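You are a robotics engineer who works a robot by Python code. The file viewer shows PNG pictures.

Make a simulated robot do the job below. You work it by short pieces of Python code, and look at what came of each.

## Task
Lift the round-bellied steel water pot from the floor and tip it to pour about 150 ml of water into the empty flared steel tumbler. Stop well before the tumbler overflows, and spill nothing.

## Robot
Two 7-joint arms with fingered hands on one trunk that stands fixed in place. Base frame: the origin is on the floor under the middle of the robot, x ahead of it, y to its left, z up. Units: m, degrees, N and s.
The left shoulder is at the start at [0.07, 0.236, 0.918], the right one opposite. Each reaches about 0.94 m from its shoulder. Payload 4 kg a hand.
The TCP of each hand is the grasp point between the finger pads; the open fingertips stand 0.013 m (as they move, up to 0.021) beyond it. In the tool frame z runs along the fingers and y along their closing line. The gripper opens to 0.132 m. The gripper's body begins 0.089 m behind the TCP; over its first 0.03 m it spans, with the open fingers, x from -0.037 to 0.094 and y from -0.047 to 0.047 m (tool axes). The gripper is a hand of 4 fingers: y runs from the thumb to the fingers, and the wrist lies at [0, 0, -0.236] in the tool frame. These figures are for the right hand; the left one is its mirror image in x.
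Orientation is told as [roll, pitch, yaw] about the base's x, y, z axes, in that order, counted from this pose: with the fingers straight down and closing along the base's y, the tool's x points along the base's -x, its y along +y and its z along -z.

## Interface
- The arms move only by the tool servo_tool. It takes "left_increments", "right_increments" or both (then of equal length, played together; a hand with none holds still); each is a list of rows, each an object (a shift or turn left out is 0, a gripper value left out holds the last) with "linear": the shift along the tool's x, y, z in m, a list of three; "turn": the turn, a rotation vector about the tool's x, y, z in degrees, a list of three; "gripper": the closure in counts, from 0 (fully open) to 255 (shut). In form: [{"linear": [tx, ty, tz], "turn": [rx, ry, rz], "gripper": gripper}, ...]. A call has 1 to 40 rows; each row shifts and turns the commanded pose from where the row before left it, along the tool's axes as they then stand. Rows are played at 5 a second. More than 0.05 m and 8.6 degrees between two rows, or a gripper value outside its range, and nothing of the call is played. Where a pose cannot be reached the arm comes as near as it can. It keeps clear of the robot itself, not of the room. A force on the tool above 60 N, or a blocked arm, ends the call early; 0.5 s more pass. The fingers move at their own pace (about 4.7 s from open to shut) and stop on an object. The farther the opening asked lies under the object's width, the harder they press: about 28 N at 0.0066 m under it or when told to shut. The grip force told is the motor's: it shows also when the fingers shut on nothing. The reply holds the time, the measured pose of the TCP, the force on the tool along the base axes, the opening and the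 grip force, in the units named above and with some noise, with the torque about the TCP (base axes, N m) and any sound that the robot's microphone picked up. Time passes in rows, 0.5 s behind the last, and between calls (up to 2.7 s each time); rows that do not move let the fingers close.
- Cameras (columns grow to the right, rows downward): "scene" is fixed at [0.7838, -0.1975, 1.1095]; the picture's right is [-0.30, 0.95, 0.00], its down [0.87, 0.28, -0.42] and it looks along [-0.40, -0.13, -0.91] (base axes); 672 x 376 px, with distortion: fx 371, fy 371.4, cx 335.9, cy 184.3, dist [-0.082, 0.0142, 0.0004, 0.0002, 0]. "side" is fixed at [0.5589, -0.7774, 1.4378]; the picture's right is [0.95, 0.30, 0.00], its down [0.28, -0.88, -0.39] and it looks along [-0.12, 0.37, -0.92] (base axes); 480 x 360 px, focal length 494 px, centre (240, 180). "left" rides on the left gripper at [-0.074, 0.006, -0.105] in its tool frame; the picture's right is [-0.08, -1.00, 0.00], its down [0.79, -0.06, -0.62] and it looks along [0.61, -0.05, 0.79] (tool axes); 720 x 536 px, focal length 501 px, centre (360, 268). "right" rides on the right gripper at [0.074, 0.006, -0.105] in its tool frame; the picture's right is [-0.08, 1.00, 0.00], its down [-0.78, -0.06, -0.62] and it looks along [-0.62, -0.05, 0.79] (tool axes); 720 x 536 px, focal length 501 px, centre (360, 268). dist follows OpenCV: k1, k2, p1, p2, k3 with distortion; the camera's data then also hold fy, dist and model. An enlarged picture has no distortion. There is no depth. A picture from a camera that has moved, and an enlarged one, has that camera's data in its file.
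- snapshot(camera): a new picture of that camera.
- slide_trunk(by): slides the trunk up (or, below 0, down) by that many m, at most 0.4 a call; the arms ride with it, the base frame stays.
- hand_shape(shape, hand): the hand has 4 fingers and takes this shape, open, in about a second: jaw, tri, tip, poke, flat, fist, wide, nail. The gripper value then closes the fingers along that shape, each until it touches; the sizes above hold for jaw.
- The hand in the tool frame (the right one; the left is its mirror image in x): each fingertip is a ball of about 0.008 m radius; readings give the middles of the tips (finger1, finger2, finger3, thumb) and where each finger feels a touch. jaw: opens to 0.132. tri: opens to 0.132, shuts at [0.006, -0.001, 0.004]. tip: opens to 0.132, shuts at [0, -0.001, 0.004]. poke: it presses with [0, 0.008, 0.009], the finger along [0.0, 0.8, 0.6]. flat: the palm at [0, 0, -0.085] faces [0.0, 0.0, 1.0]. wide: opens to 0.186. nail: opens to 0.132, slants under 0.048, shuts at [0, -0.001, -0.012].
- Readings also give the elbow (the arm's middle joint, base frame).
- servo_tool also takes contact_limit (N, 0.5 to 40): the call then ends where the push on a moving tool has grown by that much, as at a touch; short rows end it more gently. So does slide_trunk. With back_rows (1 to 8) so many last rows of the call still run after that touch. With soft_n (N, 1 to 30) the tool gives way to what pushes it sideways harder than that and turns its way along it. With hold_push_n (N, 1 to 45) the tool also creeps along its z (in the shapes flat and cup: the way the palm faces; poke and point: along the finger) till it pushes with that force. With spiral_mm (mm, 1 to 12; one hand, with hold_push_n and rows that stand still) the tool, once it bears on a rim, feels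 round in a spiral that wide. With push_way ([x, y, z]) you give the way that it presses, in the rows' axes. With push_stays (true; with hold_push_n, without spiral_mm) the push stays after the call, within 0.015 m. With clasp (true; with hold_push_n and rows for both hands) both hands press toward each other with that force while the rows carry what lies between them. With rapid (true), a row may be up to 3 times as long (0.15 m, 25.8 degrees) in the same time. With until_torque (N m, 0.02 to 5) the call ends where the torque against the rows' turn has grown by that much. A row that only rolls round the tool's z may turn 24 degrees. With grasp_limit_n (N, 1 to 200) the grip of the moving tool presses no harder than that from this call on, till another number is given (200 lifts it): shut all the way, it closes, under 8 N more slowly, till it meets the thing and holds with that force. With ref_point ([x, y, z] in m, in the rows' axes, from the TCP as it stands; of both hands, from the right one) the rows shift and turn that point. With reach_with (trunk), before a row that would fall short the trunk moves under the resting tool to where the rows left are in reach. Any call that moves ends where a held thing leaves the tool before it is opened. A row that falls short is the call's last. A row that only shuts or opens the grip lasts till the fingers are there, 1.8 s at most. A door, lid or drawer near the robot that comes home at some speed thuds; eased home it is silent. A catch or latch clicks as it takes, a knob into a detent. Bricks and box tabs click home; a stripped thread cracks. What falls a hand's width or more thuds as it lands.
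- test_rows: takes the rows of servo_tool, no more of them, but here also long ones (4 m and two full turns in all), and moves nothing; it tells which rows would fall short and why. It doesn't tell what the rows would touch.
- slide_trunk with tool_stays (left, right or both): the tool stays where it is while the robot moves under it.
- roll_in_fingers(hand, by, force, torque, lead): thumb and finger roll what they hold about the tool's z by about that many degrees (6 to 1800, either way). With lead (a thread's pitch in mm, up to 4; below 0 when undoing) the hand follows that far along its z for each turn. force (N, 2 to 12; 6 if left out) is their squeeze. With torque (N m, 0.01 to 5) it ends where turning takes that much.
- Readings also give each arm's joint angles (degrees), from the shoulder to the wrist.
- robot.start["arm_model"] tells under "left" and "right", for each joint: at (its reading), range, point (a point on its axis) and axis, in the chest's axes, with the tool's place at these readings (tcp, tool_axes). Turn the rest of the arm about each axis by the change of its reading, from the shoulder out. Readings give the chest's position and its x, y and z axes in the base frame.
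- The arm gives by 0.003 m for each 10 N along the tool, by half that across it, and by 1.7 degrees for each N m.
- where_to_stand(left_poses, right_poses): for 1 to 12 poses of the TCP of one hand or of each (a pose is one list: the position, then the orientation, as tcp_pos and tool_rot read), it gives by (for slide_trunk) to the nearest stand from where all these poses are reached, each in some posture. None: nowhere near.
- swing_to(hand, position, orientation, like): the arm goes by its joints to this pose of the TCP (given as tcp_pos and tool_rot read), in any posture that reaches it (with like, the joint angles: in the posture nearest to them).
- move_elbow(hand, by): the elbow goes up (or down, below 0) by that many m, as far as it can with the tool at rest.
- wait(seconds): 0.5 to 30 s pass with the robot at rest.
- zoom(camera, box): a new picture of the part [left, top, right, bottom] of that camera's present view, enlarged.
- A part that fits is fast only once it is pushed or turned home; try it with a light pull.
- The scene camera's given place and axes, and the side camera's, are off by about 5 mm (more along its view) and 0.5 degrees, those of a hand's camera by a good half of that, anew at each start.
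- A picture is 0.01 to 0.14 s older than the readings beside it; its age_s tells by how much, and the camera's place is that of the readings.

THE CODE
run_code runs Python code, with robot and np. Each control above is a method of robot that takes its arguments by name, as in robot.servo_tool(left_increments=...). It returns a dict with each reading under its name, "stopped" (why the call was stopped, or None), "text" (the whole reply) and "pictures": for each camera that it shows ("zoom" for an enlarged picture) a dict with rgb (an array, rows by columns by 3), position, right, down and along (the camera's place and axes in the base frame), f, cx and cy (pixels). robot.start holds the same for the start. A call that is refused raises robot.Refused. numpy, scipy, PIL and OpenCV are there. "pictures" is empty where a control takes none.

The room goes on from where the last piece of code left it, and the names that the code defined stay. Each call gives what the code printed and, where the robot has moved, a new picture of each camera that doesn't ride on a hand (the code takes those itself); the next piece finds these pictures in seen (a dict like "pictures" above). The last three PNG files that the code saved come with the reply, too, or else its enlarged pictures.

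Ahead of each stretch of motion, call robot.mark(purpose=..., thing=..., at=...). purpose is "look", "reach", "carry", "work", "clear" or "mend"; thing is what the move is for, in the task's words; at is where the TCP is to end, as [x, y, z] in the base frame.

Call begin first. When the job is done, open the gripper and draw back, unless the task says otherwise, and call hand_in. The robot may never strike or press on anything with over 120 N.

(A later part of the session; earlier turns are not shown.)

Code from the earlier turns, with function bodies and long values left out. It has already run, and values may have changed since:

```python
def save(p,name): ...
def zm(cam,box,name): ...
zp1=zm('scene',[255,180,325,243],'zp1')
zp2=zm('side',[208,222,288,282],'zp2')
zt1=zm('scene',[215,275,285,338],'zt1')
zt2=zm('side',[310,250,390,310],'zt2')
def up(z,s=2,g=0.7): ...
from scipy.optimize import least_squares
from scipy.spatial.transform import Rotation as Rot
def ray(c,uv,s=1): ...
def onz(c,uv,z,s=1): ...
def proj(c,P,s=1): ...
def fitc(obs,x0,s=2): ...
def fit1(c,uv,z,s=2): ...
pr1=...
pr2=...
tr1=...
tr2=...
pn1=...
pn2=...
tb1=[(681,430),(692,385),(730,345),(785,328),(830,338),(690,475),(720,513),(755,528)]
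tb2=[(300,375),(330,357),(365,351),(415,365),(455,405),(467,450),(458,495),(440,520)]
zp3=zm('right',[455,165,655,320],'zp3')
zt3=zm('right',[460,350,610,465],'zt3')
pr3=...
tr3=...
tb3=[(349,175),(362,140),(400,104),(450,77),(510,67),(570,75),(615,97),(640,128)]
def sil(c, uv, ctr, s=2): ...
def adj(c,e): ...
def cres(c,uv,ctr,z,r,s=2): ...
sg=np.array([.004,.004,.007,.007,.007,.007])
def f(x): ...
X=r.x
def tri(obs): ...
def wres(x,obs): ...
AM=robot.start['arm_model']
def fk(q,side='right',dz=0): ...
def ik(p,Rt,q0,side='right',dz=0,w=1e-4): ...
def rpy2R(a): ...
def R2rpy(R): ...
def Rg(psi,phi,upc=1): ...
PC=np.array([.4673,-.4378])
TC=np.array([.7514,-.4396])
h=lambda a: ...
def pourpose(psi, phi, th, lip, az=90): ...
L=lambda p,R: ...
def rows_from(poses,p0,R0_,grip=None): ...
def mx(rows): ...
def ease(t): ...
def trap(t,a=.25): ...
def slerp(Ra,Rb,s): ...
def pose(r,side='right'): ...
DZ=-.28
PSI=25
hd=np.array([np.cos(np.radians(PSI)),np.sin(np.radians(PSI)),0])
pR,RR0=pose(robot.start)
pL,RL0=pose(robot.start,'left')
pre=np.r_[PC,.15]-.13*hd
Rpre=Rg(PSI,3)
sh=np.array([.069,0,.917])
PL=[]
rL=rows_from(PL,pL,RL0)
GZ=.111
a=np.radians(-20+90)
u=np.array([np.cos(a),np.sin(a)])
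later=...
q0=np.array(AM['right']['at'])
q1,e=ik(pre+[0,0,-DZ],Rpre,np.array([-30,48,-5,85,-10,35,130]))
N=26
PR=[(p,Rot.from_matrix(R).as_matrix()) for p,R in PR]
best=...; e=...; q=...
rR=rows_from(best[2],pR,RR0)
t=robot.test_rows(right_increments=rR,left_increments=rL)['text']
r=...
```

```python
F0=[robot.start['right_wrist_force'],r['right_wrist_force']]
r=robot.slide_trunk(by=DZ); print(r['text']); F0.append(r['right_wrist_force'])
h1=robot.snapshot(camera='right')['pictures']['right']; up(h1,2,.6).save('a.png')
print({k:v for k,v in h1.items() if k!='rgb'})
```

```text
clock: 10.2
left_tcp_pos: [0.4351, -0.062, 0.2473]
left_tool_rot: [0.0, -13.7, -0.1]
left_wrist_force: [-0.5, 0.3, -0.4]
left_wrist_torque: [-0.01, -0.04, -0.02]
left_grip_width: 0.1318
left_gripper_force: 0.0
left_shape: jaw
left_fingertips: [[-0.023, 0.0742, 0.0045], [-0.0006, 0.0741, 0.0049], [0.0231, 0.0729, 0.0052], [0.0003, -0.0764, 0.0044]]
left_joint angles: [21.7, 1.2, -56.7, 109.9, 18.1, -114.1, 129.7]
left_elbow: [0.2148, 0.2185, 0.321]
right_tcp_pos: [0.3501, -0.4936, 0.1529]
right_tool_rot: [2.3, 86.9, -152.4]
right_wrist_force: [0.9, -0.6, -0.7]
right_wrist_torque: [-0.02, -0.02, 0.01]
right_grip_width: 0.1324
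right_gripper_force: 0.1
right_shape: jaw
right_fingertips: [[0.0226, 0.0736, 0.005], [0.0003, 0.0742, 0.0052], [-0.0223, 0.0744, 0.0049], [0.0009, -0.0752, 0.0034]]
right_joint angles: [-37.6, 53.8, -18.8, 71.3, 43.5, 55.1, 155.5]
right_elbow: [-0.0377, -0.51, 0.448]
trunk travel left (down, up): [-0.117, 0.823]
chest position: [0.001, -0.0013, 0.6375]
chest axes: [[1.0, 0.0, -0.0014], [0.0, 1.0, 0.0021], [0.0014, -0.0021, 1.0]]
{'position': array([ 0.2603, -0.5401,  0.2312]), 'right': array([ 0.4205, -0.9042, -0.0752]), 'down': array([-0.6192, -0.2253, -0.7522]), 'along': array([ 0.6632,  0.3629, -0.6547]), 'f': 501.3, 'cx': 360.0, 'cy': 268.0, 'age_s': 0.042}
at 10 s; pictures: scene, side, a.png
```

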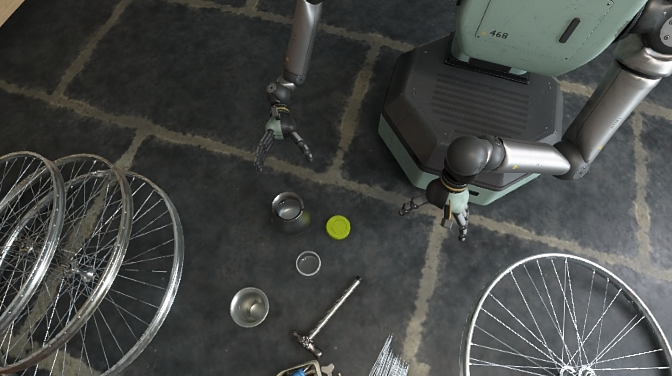

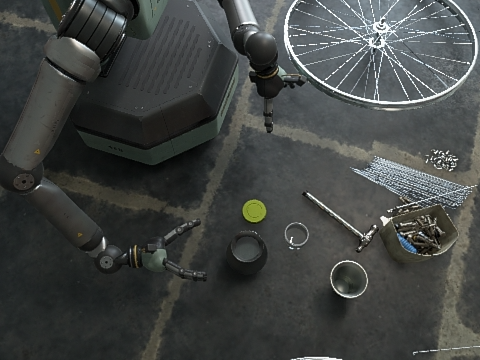

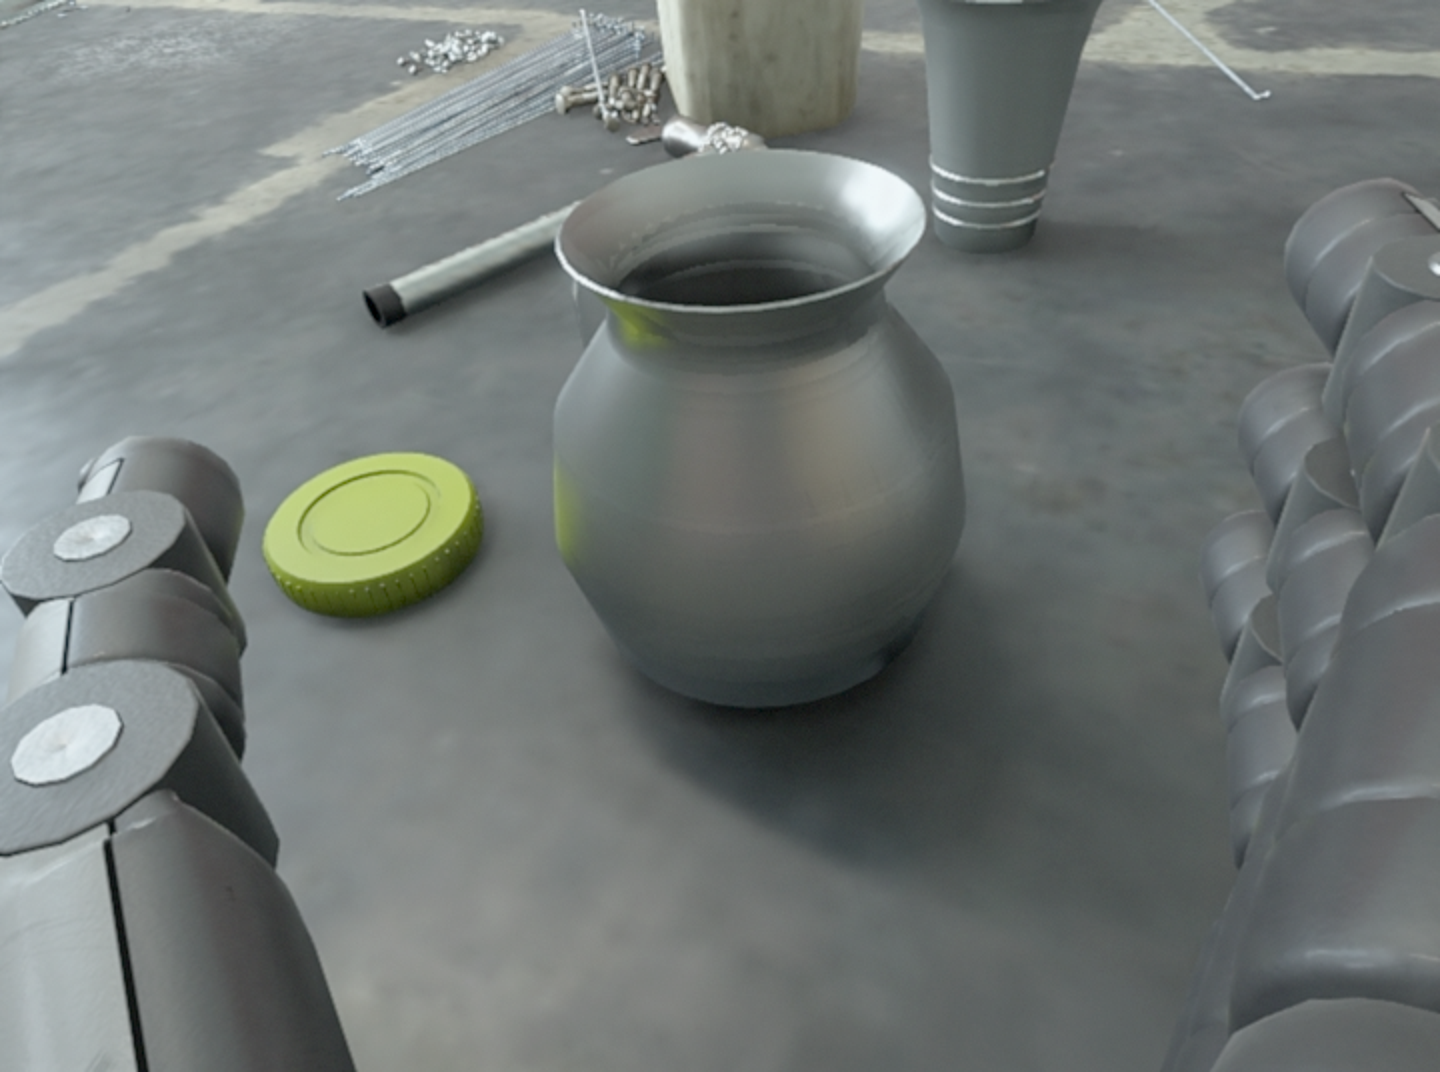

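```python
zp4=zm('right',[260,60,500,240],'zp4'); up(zp4,2,.6).save('a.png')
zt4=zm('right',[400,0,600,140],'zt4'); up(zt4,2,.6).save('b.png')
zs=zm('side',[135,205,235,290],'zs'); up(zs,2,.6).save('c.png')
```

```text
zp4 {'position': array([ 0.2603, -0.5401,  0.2312]), 'right': array([ 0.4205, -0.9042, -0.0752]), 'down': array([-0.6192, -0.2253, -0.7522]), 'along': array([ 0.6632,  0.3629, -0.6547]), 'f': 1492.8, 'cx': 300.4, 'cy': 619.4, 'age_s': 0.042, 'rgb': (536, 720, 3)}
zt4 {'position': array([ 0.2603, -0.5401,  0.2312]), 'right': array([ 0.4205, -0.9042, -0.0752]), 'down': array([-0.6192, -0.2253, -0.7522]), 'along': array([ 0.6632,  0.3629, -0.6547]), 'f': 1804.7, 'cx': -144.0, 'cy': 964.8, 'age_s': 0.042, 'rgb': (536, 720, 3)}
zs {'position': array([ 0.5589, -0.7774,  1.4378]), 'right': array([0.9538, 0.3004, 0.    ]), 'down': array([ 0.2772, -0.8799, -0.386 ]), 'along': array([-0.116 ,  0.3682, -0.9225]), 'f': 2094.5, 'cx': 472.9, 'cy': -105.9, 'age_s': 0.083, 'rgb': (360, 480, 3)}
at 10 s; pictures: a.png, b.png, c.png
```

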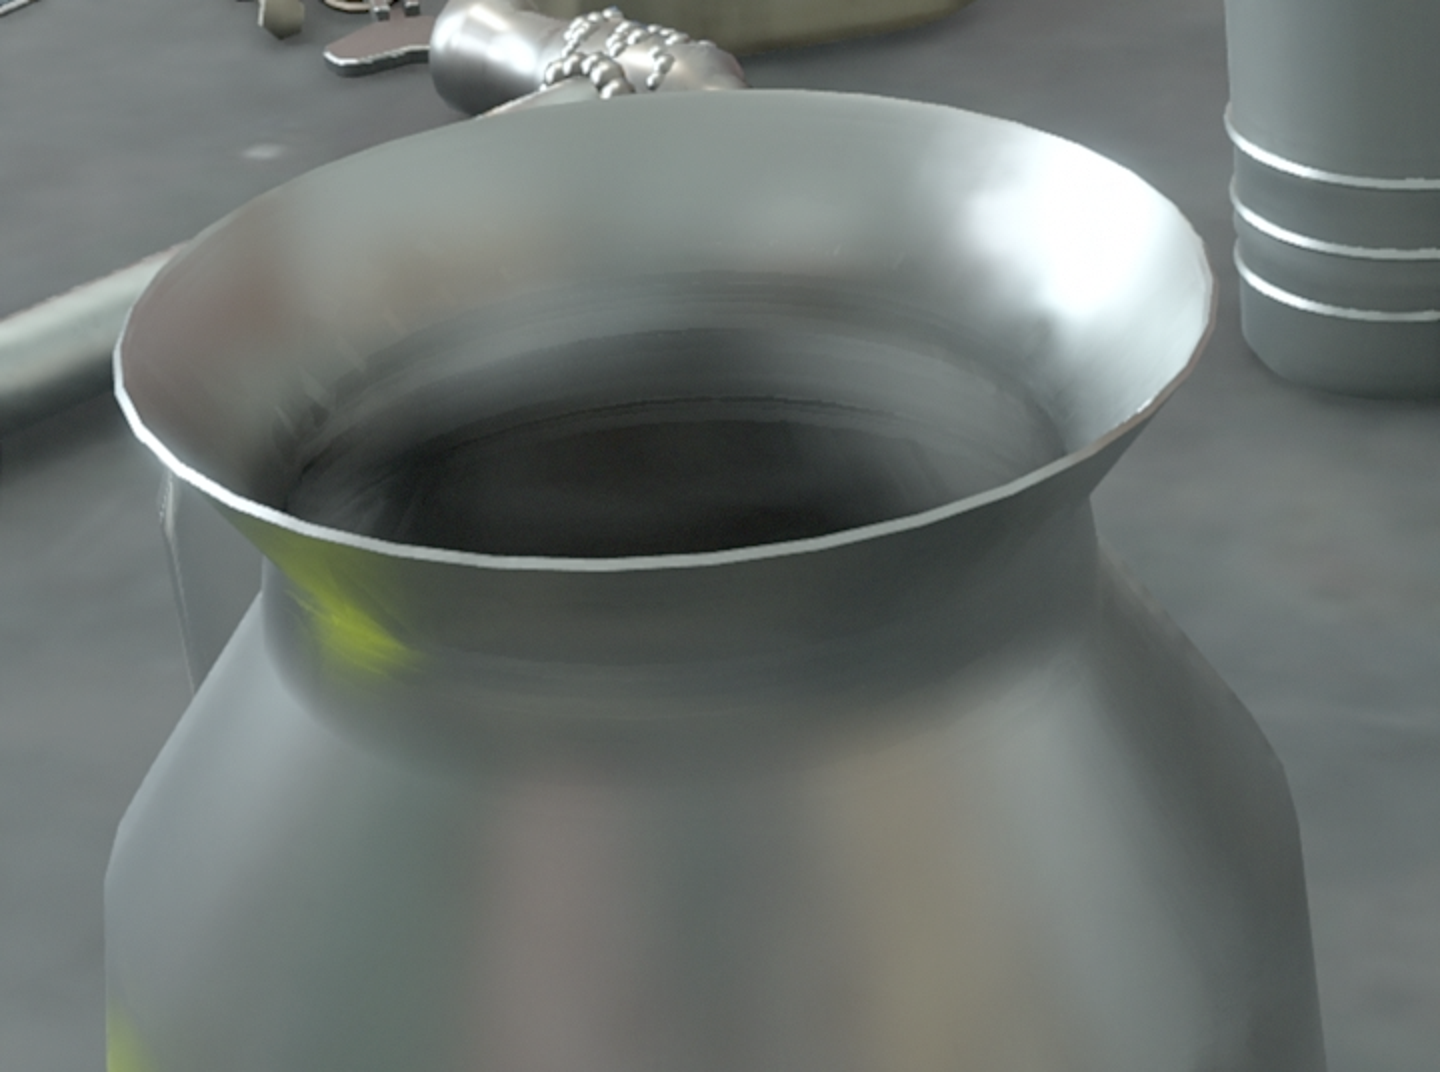

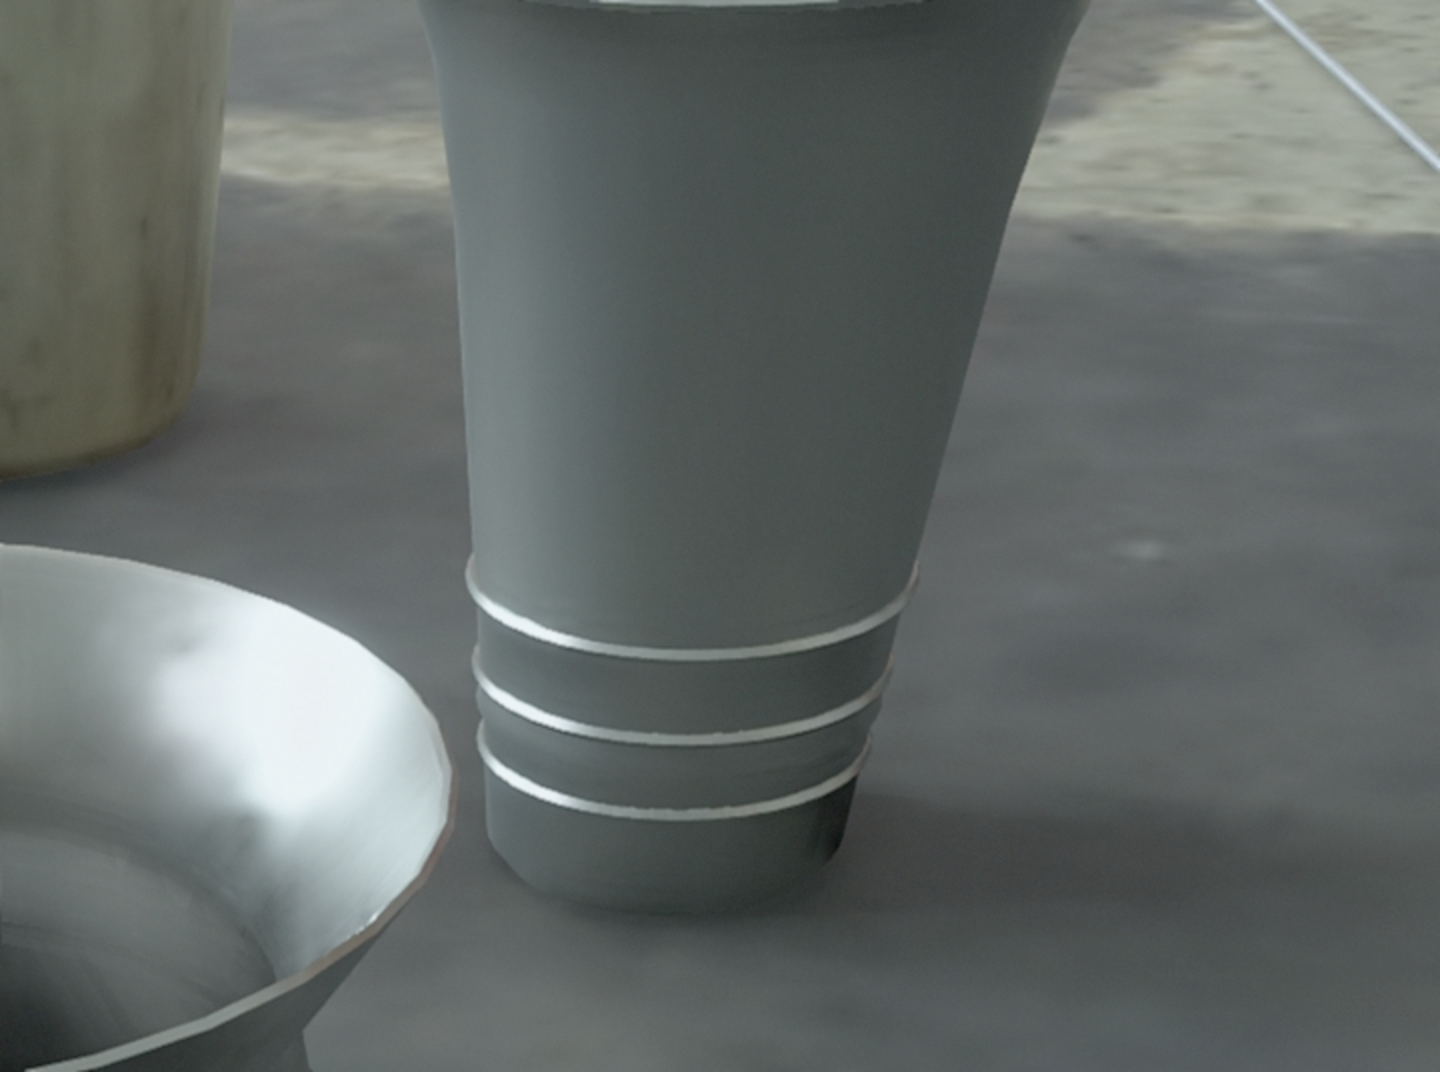

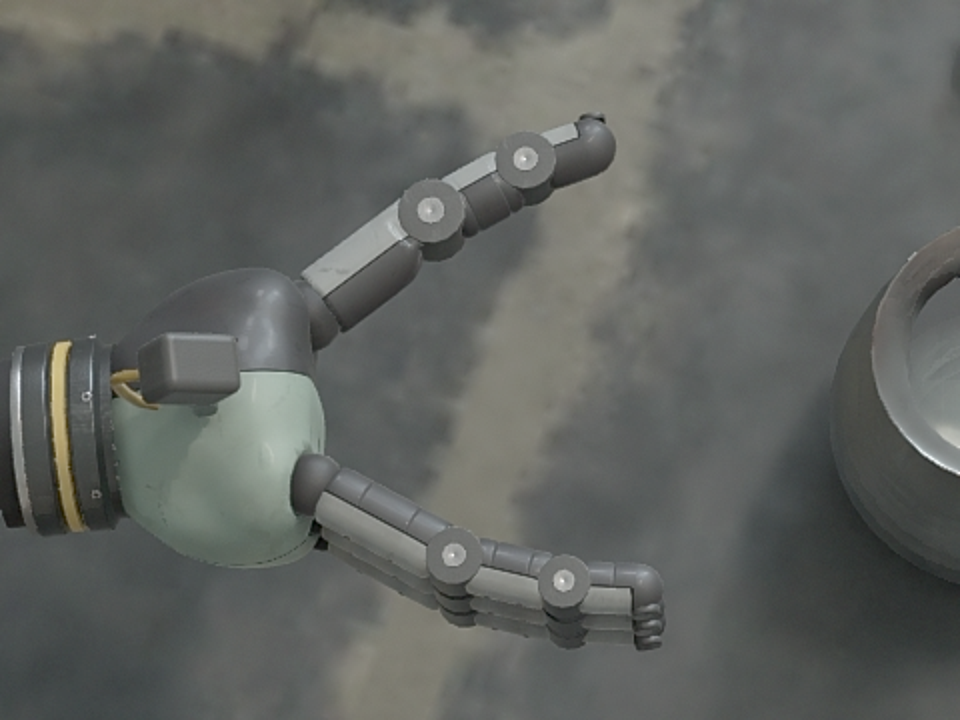

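```python
pr4=[(114,370),(135,300),(200,232),(300,174),(420,130),(560,101),(720,88),(880,96),(1010,120),(1120,168),(1190,226),(1215,300),(1196,365),(1140,425),(1050,478),(940,519),(800,552),(620,571),(460,565),(320,540),(210,497),(140,440)]
tb4=[(490,840),(510,868),(545,892),(600,907),(660,912),(730,905),(790,888),(830,858)]
def f(x):
    e1,e2,e3=x[0:6],x[6:12],x[12:18]; pc=x[18:20]; ph,prr=x[20:22]; tc=x[22:24]; th,trr,tbi,tbo=x[24:28]; nz,nr=x[28:30]; e4=e3+x[30:36]
    o=[cres(adj(zp1,e1),pr1,pc,ph,prr),cres(adj(zp2,e2),pr2,pc,ph,prr),cres(adj(zp3,e3),pr3,pc,ph,prr),cres(adj(zp4,e4),pr4,pc,ph,prr)*2,
       cres(adj(zp1,e1),pn1,pc,nz,nr),cres(adj(zp2,e2),pn2,pc,nz,nr),
       cres(adj(zt1,e1),tr1,tc,th,trr),cres(adj(zt2,e2),tr2,tc,th,trr),cres(adj(zt3,e3),tr3,tc,th,trr+.0003),
       cres(adj(zt1,e1),tb1,tc,.002,tbi),cres(adj(zt2,e2),tb2,tc,.002,tbi),cres(adj(zt3,e3),tb3,tc,0,tbo),cres(adj(zt4,e4),tb4,tc,0,tbo)*.5]
    return np.concatenate([np.concatenate(o)/.0005,e1/sg,e2/sg,e3/sg/.55,x[30:36]/np.array([.0007]*3+[.002]*3)])
rr=least_squares(f,np.r_[X[:30],np.zeros(6)],x_scale=.01); X=rr.x
print(X.round(4)); print(np.sqrt(np.diag(np.linalg.inv(rr.jac.T@rr.jac))).round(4), np.std(rr.fun))
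E1,E2,E3=X[0:6],X[6:12],X[12:18]; E4=E3+X[30:36]; PC=X[18:20]; TC=X[22:24]; H,RR=X[20:22]
c4=adj(zp4,E4)
def near(c,uv,ctr,s=2):
    d=ray(c,uv,s); p=c['position']; t=(d[:,:2]@(ctr-p[:2]))/(d[:,:2]**2).sum(1); P=p+d*t[:,None]
    return np.c_[P[:,2],np.linalg.norm(P[:,:2]-ctr,axis=1)].round(4)
print(near(c4,[(263,552),(262,592),(1090,497),(1098,542)],PC))
print(sil(c4,[(215,503),(263,552)],PC),sil(c4,[(1140,435),(1090,497)],PC),sil(c4,[(262,592),(190,705),(120,822),(104,880),(107,1070)],PC),sil(c4,[(1098,542),(1175,625),(1250,712),(1285,770),(1298,820),(1327,1070)],PC))
print(sil(adj(h1,E4),[(554,415),(555,530),(562,560),(580,590),(615,645),(640,672),(690,698),(760,708),(830,696),(880,670),(915,632),(952,565),(964,520),(964,490),(955,400)],PC))
print('tum',sil(adj(zt4,E4),[(420,5),(437,62),(445,140),(454,225),(463,390),(472,545),(487,815)],TC),sil(adj(zt4,E4),[(1088,10),(1066,50),(1036,132),(1008,220),(962,390),(921,548),(846,820)],TC))
print('rings',near(adj(zt4,E4),[(467,575),(919,575),(472,662),(892,668),(477,742),(870,745)],TC))
p,R=pose(r)
for uv,x in [((525,158),.011),((431,210),.012),((318,312),0),((453,555),.033),((563,580),.032),((315,480),.023),((592,150),0),((638,588),.023)]:
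    c=adj(zs,E2); d=R.T@ray(c,uv,2)[0]; o=R.T@(c['position']-p); print(uv,(o+d*(x-o[0])/d[0]).round(4))
```

```text
[ 0.0057 -0.0029  0.0096 -0.0074 -0.0041  0.0028 -0.0013  0.0014 -0.0025  0.0001 -0.0042 -0.0029 -0.0019 -0.0002  0.0006 -0.0007 -0.001  -0.0013  0.4666 -0.4386  0.1296
  0.044   0.7511 -0.4393  0.1196  0.0497  0.0232  0.0239  0.1142  0.0327 -0.0001 -0.0002 -0.0001 -0.0055  0.0014 -0.0003]
[0.0025 0.0022 0.0034 0.0019 0.0022 0.0019 0.0027 0.0027 0.0042 0.0019 0.002  0.0017 0.0006 0.0005 0.0016 0.0011 0.0013 0.002  0.0008 0.0006 0.0006 0.0001 0.0011 0.0009
 0.0004 0.0002 0.0002 0.0003 0.0007 0.0001 0.0007 0.0007 0.0006 0.0015 0.0018 0.0016] 0.6399067682062602
[[0.1125 0.0345]
 [0.109  0.0351]
 [0.1121 0.0347]
 [0.108  0.0355]]
[(np.float64(0.1213), np.float64(0.038))] [(np.float64(0.1217), np.float64(0.0389))] [(np.float64(0.0948), np.float64(0.0427)), (np.float64(0.0825), np.float64(0.0514)), (np.float64(0.0792), np.float64(0.0538)), (np.float64(0.0718), np.float64(0.0551))] [(np.float64(0.0939), np.float64(0.0432)), (np.float64(0.0841), np.float64(0.0507)), (np.float64(0.0793), np.float64(0.0539)), (np.float64(0.0796), np.float64(0.0539)), (np.float64(0.0661), np.float64(0.0564))]
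[(np.float64(0.0631), np.float64(0.0564)), (np.float64(0.0437), np.float64(0.0595)), (np.float64(0.0422), np.float64(0.0593)), (np.float64(0.0237), np.float64(0.0548)), (np.float64(0.0101), np.float64(0.0509)), (np.float64(0.0102), np.float64(0.0506)), (np.float64(0.0113), np.float64(0.0512)), (np.float64(0.0085), np.float64(0.0489)), (np.float64(0.0095), np.float64(0.0499)), (np.float64(0.0103), np.float64(0.0503)), (np.float64(0.0256), np.float64(0.0556)), (np.float64(0.0399), np.float64(0.059)), (np.float64(0.0456), np.float64(0.0593)), (np.float64(0.0639), np.float64(0.0567))]
tum [(np.float64(0.106), np.float64(0.0385)), (np.float64(0.0976), np.float64(0.0364)), (np.float64(0.088), np.float64(0.0348)), (np.float64(0.0725), np.float64(0.0327)), (np.float64(0.052), np.float64(0.0302)), (np.float64(0.0227), np.float64(0.0267))] [(np.float64(0.1053), np.float64(0.0388)), (np.float64(0.0981), np.float64(0.0368)), (np.float64(0.0883), np.float64(0.0349)), (np.float64(0.0728), np.float64(0.0329)), (np.float64(0.0524), np.float64(0.0306)), (np.float64(0.0235), np.float64(0.0272))]
rings [[0.0371 0.0294]
 [0.0381 0.0297]
 [0.0249 0.0279]
 [0.0254 0.028 ]
 [0.0134 0.0265]
 [0.0145 0.0265]]
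(525, 158) [ 0.011  -0.0728 -0.0174]
(431, 210) [ 0.012  -0.0588 -0.0484]
(318, 312) [ 0.     -0.0333 -0.0869]
(453, 555) [ 0.033   0.0567 -0.0502]
(563, 580) [ 0.032   0.068  -0.0182]
(315, 480) [ 0.023   0.0263 -0.0902]
(592, 150) [ 0.     -0.0767  0.004 ]
(638, 588) [0.023  0.0711 0.0039]
at 10 s; pictures: none, as the robot has not moved
```

```python
def brief(r,s='right'):
    print('stopped',r['stopped'],'t',r['clock'])
    for l in r['text'].split('\n'):
        if not l.startswith('left') and not l.startswith('chest axes') and not l.startswith('clock'): print(' ',l)
GZ=.108; RG=Rg(PSI,0)
pg=np.r_[PC,GZ]+.005*RG[:,1]+.010*RG[:,2]
p0,Ra=pose(r); N=12; P=[]
for i in range(1,N+1):
    s=ease(i/N); s2=ease(i/N*1.35)
    p=p0+(pg-p0)*s; p[2]=p0[2]+(pg[2]-p0[2])*s2
    P.append((p,slerp(Ra,RG,s2)))
rows=rows_from(P,p0,Ra); t=robot.test_rows(right_increments=rows)['text']; print(t,mx(rows),pg)
if t.startswith('every row'):
    robot.mark(purpose='reach',thing='steel water pot',at=[float(v) for v in pg])
    r=robot.servo_tool(right_increments=rows); brief(r); F0.append(r['right_wrist_force'])
    h2=robot.snapshot(camera='right')['pictures']['right']; up(h2,2,.6).save('a.png')
    zs=zm('side',[185,205,295,290],'zs'); up(zs,2,.6).save('c.png')
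    print(pose(r)[1].round(3),RG.round(3))
```

```text
every row is in reach
right fingertips at the last pose, as now bent (base frame): [[0.513, -0.504, 0.129], [0.513, -0.504, 0.106], [0.513, -0.504, 0.083], [0.45, -0.369, 0.106]] (np.float64(0.0186), np.float64(0.52)) [ 0.47781207 -0.4388756   0.108     ]
stopped None t 13.0
  right_tcp_pos: [0.477, -0.4383, 0.1067]
  right_tool_rot: [-36.7, 90.0, 168.1]
  right_wrist_force: [-0.1, -0.2, -0.2]
  right_wrist_torque: [0.0, -0.02, -0.03]
  right_grip_width: 0.1324
  right_gripper_force: 0.1
  right_shape: jaw
  right_fingertips: [[0.0226, 0.0736, 0.005], [0.0003, 0.0742, 0.0052], [-0.0223, 0.0744, 0.0049], [0.0009, -0.0752, 0.0034]]
  right_joint angles: [-11.2, 44.3, -29.4, 58.6, 28.6, 53.9, 145.2]
  right_elbow: [0.0462, -0.4679, 0.3811]
  right joints allow a turn about the tool's z of: [120.0, -360.0]
  trunk travel left (down, up): [-0.117, 0.823]
  chest position: [0.0013, -0.0012, 0.6375]
zs {'position': array([ 0.5589, -0.7774,  1.4378]), 'right': array([0.9538, 0.3004, 0.    ]), 'down': array([ 0.2772, -0.8799, -0.386 ]), 'along': array([-0.116 ,  0.3682, -0.9225]), 'f': 2094.5, 'cx': 240.0, 'cy': -105.9, 'age_s': 0.069, 'rgb': (360, 480, 3)}
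[[ 0.     0.419  0.908]
 [-0.    -0.908  0.419]
 [ 1.    -0.    -0.   ]] [[ 0.     0.423  0.906]
 [ 0.    -0.906  0.423]
 [ 1.     0.    -0.   ]]
at 13 s; pictures: scene, side, a.png, c.png
```

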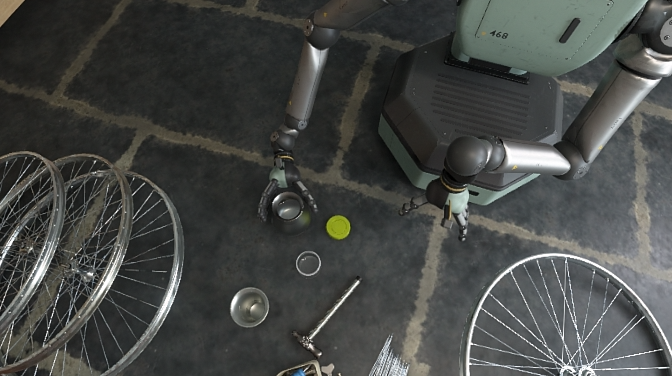

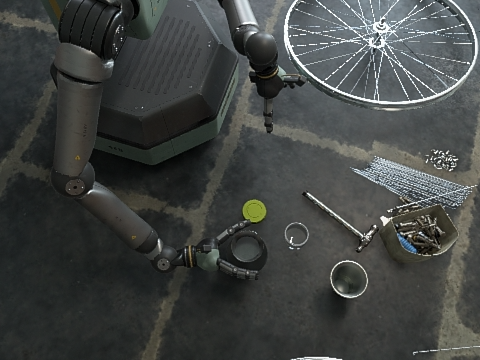

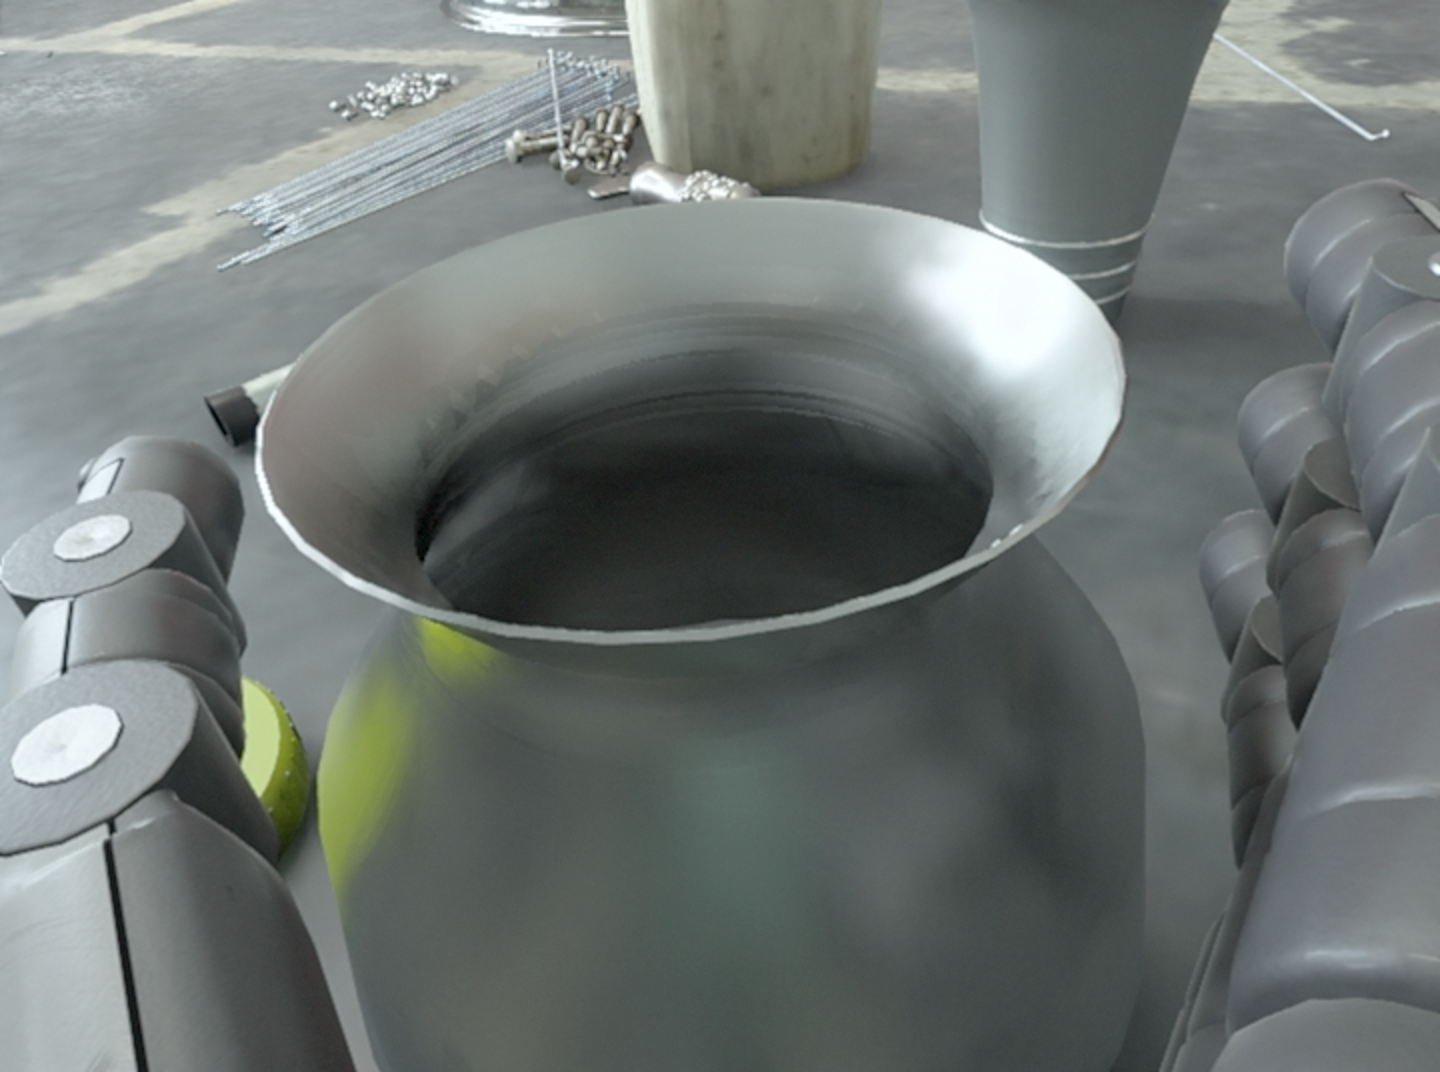

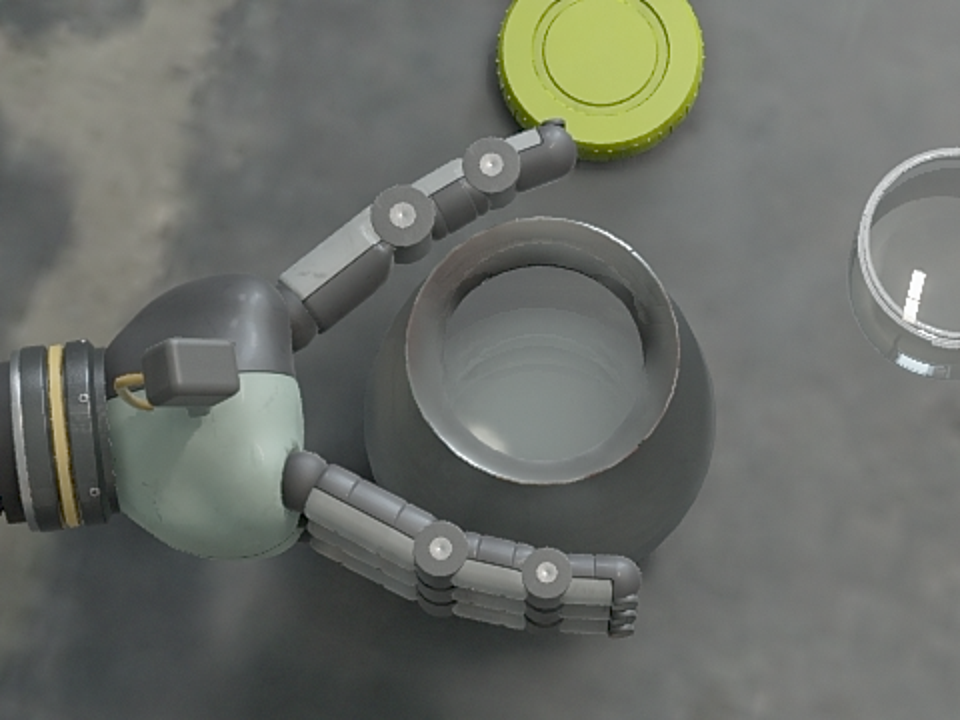

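```python
p,R=pose(r)
CT={'position':R.T@(h2['position']-p),'right':R.T@h2['right'],'down':R.T@h2['down'],'along':R.T@h2['along'],'f':h2['f'],'cx':360,'cy':268}
CTa=adj(CT,E4)
def rimfit(uv,c=None,x0=(.022,-.005,-.01,0,0)):
    c=c or CTa; d=ray(c,uv,2); o=c['position']
    def f(x):
        n=np.array([1,x[3],x[4]]); n=n/np.linalg.norm(n); t=((x[:3]-o)@n)/(d@n)
        return np.linalg.norm(o+d*t[:,None]-x[:3],axis=1)-RR
    s=least_squares(f,x0,x_scale=[.01,.01,.01,.2,.2]); n=np.array([1,s.x[3],s.x[4]])
    return s.x[:3].round(4),(n/np.linalg.norm(n)).round(4),s.fun.std().round(5)
rim_open=[(255,462),(268,405),(310,345),(390,285),(500,236),(620,207),(760,196),(880,205),(980,230),(1060,272),(1112,330),(1126,385),(1112,450),(1060,512),(980,565),(880,605),(760,632),(610,644),(490,632),(390,602),(310,557),(268,510)]
ro=rimfit(rim_open); print(ro)
if abs(ro[0][0]-.0225)<.003:
    r=robot.servo_tool(right_increments=[{'linear':[.001,0,0],'gripper':255},{'gripper':255}]+[{}]*8); brief(r)
    h3=robot.snapshot(camera='right')['pictures']['right']; up(h3,2,.6).save('a.png')
    zs=zm('side',[185,205,295,290],'zs'); up(zs,2,.6).save('c.png')
```

```text
(array([ 0.0223, -0.0054, -0.0095]), array([ 1.    , -0.0007, -0.0067]), np.float64(0.00012))
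stopped None t 18.2
  right_tcp_pos: [0.4781, -0.4373, 0.1102]
  right_tool_rot: [112.1, 89.5, -43.0]
  right_wrist_force: [2.1, 0.6, 5.6]
  right_mean force: [1.78, 1.14, 4.76]
  right_wrist_torque: [-0.21, -0.12, 0.06]
  right_grip_width: 0.0642
  right_gripper_force: 28.3
  right_shape: jaw
  right_fingertips: [[0.0233, 0.041, 0.0045], [0.0003, 0.0326, 0.0045], [-0.0221, 0.0478, 0.0056], [-0.0004, -0.0408, 0.0037]]
  right_touch: [[0.0201, 0.0376, 0.0042], [-0.0014, 0.0281, 0.0044], [-0.0261, 0.0439, 0.0024], [-0.0016, -0.0354, -0.002]]
  right_joint angles: [-11.2, 44.6, -29.4, 59.1, 28.8, 53.7, 145.0]
  right_elbow: [0.046, -0.4691, 0.3801]
  right joints allow a turn about the tool's z of: [120.0, -360.0]
  trunk travel left (down, up): [-0.117, 0.823]
  chest position: [0.001, -0.0009, 0.6375]
zs {'position': array([ 0.5589, -0.7774,  1.4378]), 'right': array([0.9538, 0.3004, 0.    ]), 'down': array([ 0.2772, -0.8799, -0.386 ]), 'along': array([-0.116 ,  0.3682, -0.9225]), 'f': 2094.5, 'cx': 240.0, 'cy': -105.9, 'age_s': 0.129, 'rgb': (360, 480, 3)}
at 18 s; pictures: scene, side, a.png, c.png
```

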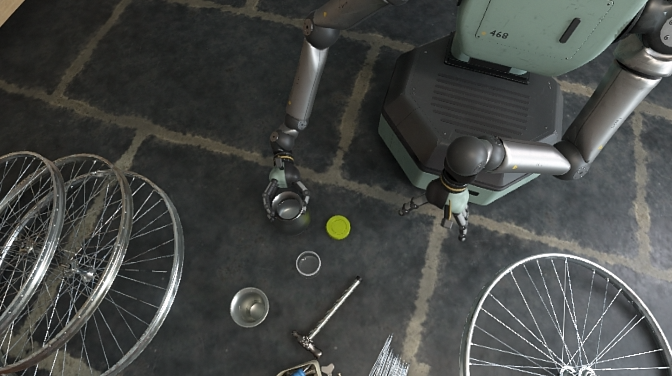

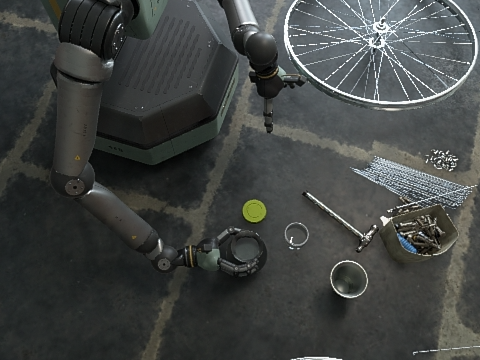

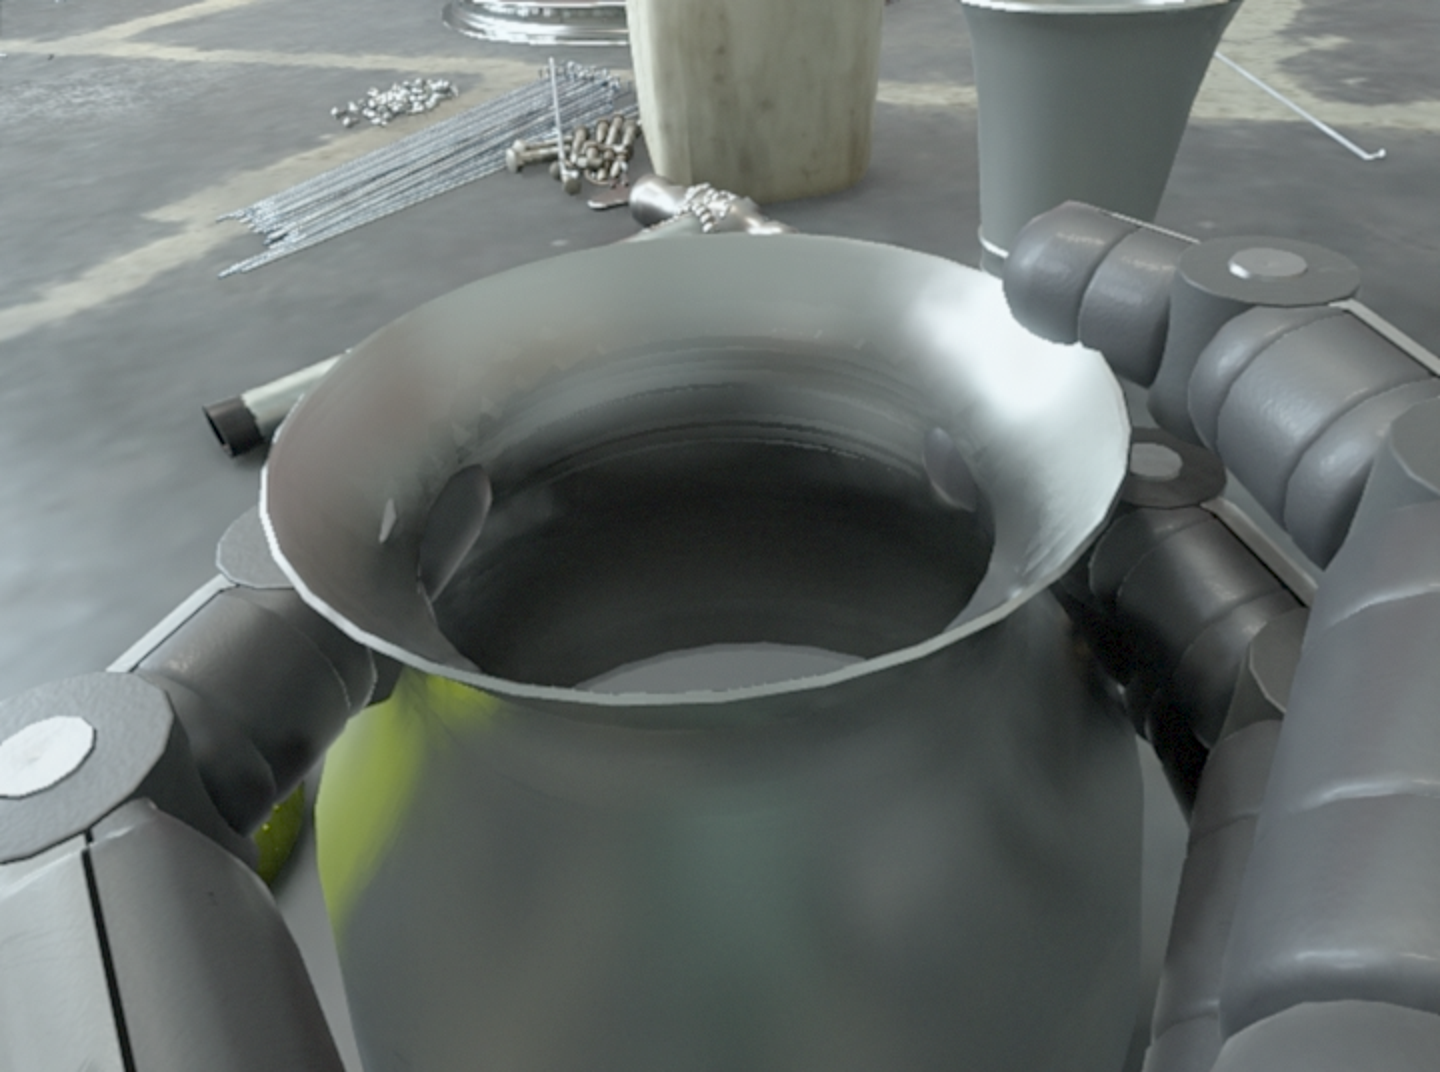

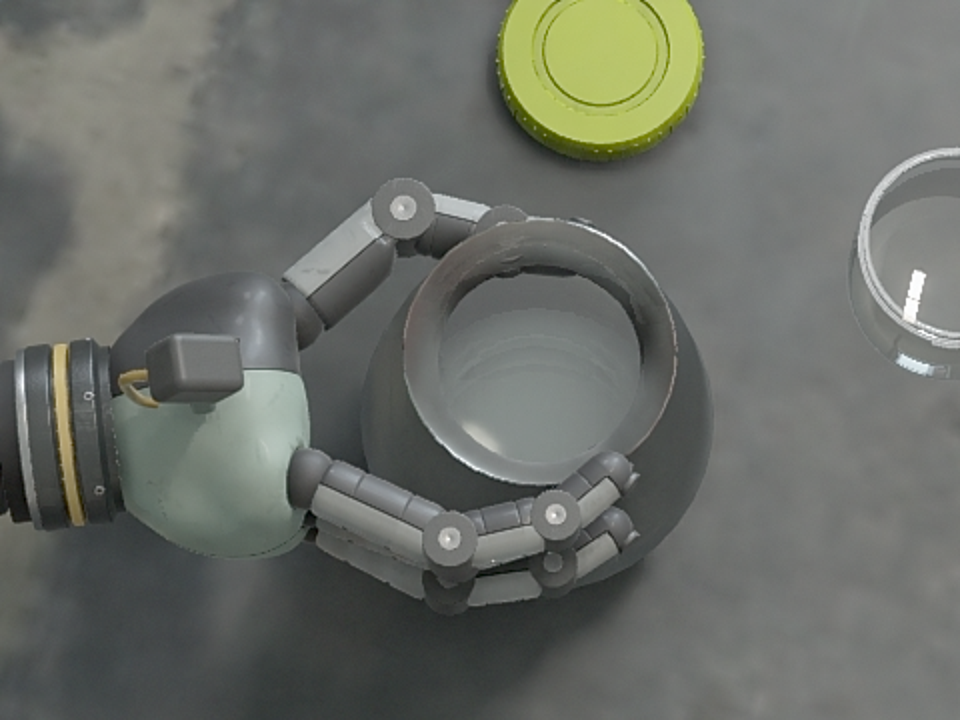

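```python
r_closed=r
cp=pg+np.array([-.0006,.0004,-.0007]); cR=RG.copy(); cp_grasp=cp.copy()
def go(P,grip=None,**kw):
    global cp,cR,r
    rows=rows_from(P,cp,cR,grip)
    r=robot.servo_tool(right_increments=rows,**kw); cp,cR=P[-1]
    brief(r); p,R=pose(r); print('  err',(p-cp).round(4),np.degrees(Rot.from_matrix(R@cR.T).as_rotvec()).round(2))
N=12; P=[(cp+np.array([.02*ease(i/N)**3,0,.09*ease(i/N)]),cR) for i in range(1,N+1)]
robot.mark(purpose='carry',thing='steel water pot',at=[float(v) for v in P[-1][0]])
go(P)
w=robot.wait(seconds=2); brief(w); W0=w
h4=robot.snapshot(camera='right')['pictures']['right']; up(h4,2,.6).save('a.png')
```

```text
stopped None t 20.9
  right_tcp_pos: [0.4969, -0.4389, 0.1977]
  right_tool_rot: [-71.1, 90.0, 133.7]
  right_wrist_force: [-0.3, 0.4, -4.6]
  right_wrist_torque: [0.05, -0.06, 0.01]
  right_grip_width: 0.0575
  right_gripper_force: 28.6
  right_shape: jaw
  right_fingertips: [[0.0233, 0.0302, 0.0042], [-0.0003, 0.0349, 0.0062], [-0.0227, 0.0474, 0.0053], [0.0005, -0.0373, 0.0033]]
  right_touch: [[0.016, 0.0429, -0.0118], [0.0023, 0.0308, 0.0027], [-0.0266, 0.043, 0.004], [-0.002, -0.0309, 0.0026]]
  right_joint angles: [-19.7, 57.6, -26.5, 80.2, 32.2, 39.8, 149.9]
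  right_elbow: [0.0309, -0.523, 0.44]
  right joints allow a turn about the tool's z of: [90.0, -350.0]
  trunk travel left (down, up): [-0.117, 0.823]
  chest position: [0.0015, -0.0013, 0.6364]
  err [-0.0003 -0.0004  0.0004] [ 0.   0.  -0.2]
stopped None t 22.9
  right_tcp_pos: [0.4968, -0.4392, 0.1976]
  right_tool_rot: [-87.7, 90.0, 117.2]
  right_wrist_force: [0.3, 0.0, -4.4]
  right_mean force: [-0.01, -0.12, -4.97]
  right_wrist_torque: [-0.01, -0.02, -0.05]
  right_grip_width: 0.0573
  right_gripper_force: 27.9
  right_shape: jaw
  right_fingertips: [[0.0228, 0.0299, 0.0046], [-0.0003, 0.0349, 0.0062], [-0.0227, 0.0474, 0.0053], [0.0005, -0.0373, 0.0033]]
  right_touch: [[0.0164, 0.043, -0.012], [0.0029, 0.0307, 0.0044], [-0.0261, 0.0435, 0.0045], [-0.0027, -0.0315, 0.0022]]
  right_joint angles: [-19.7, 57.6, -26.4, 80.1, 32.3, 39.8, 149.9]
  right_elbow: [0.0309, -0.523, 0.44]
  trunk travel left (down, up): [-0.117, 0.823]
  chest position: [0.0014, -0.0013, 0.6364]
at 23 s; pictures: scene, side, a.png
```

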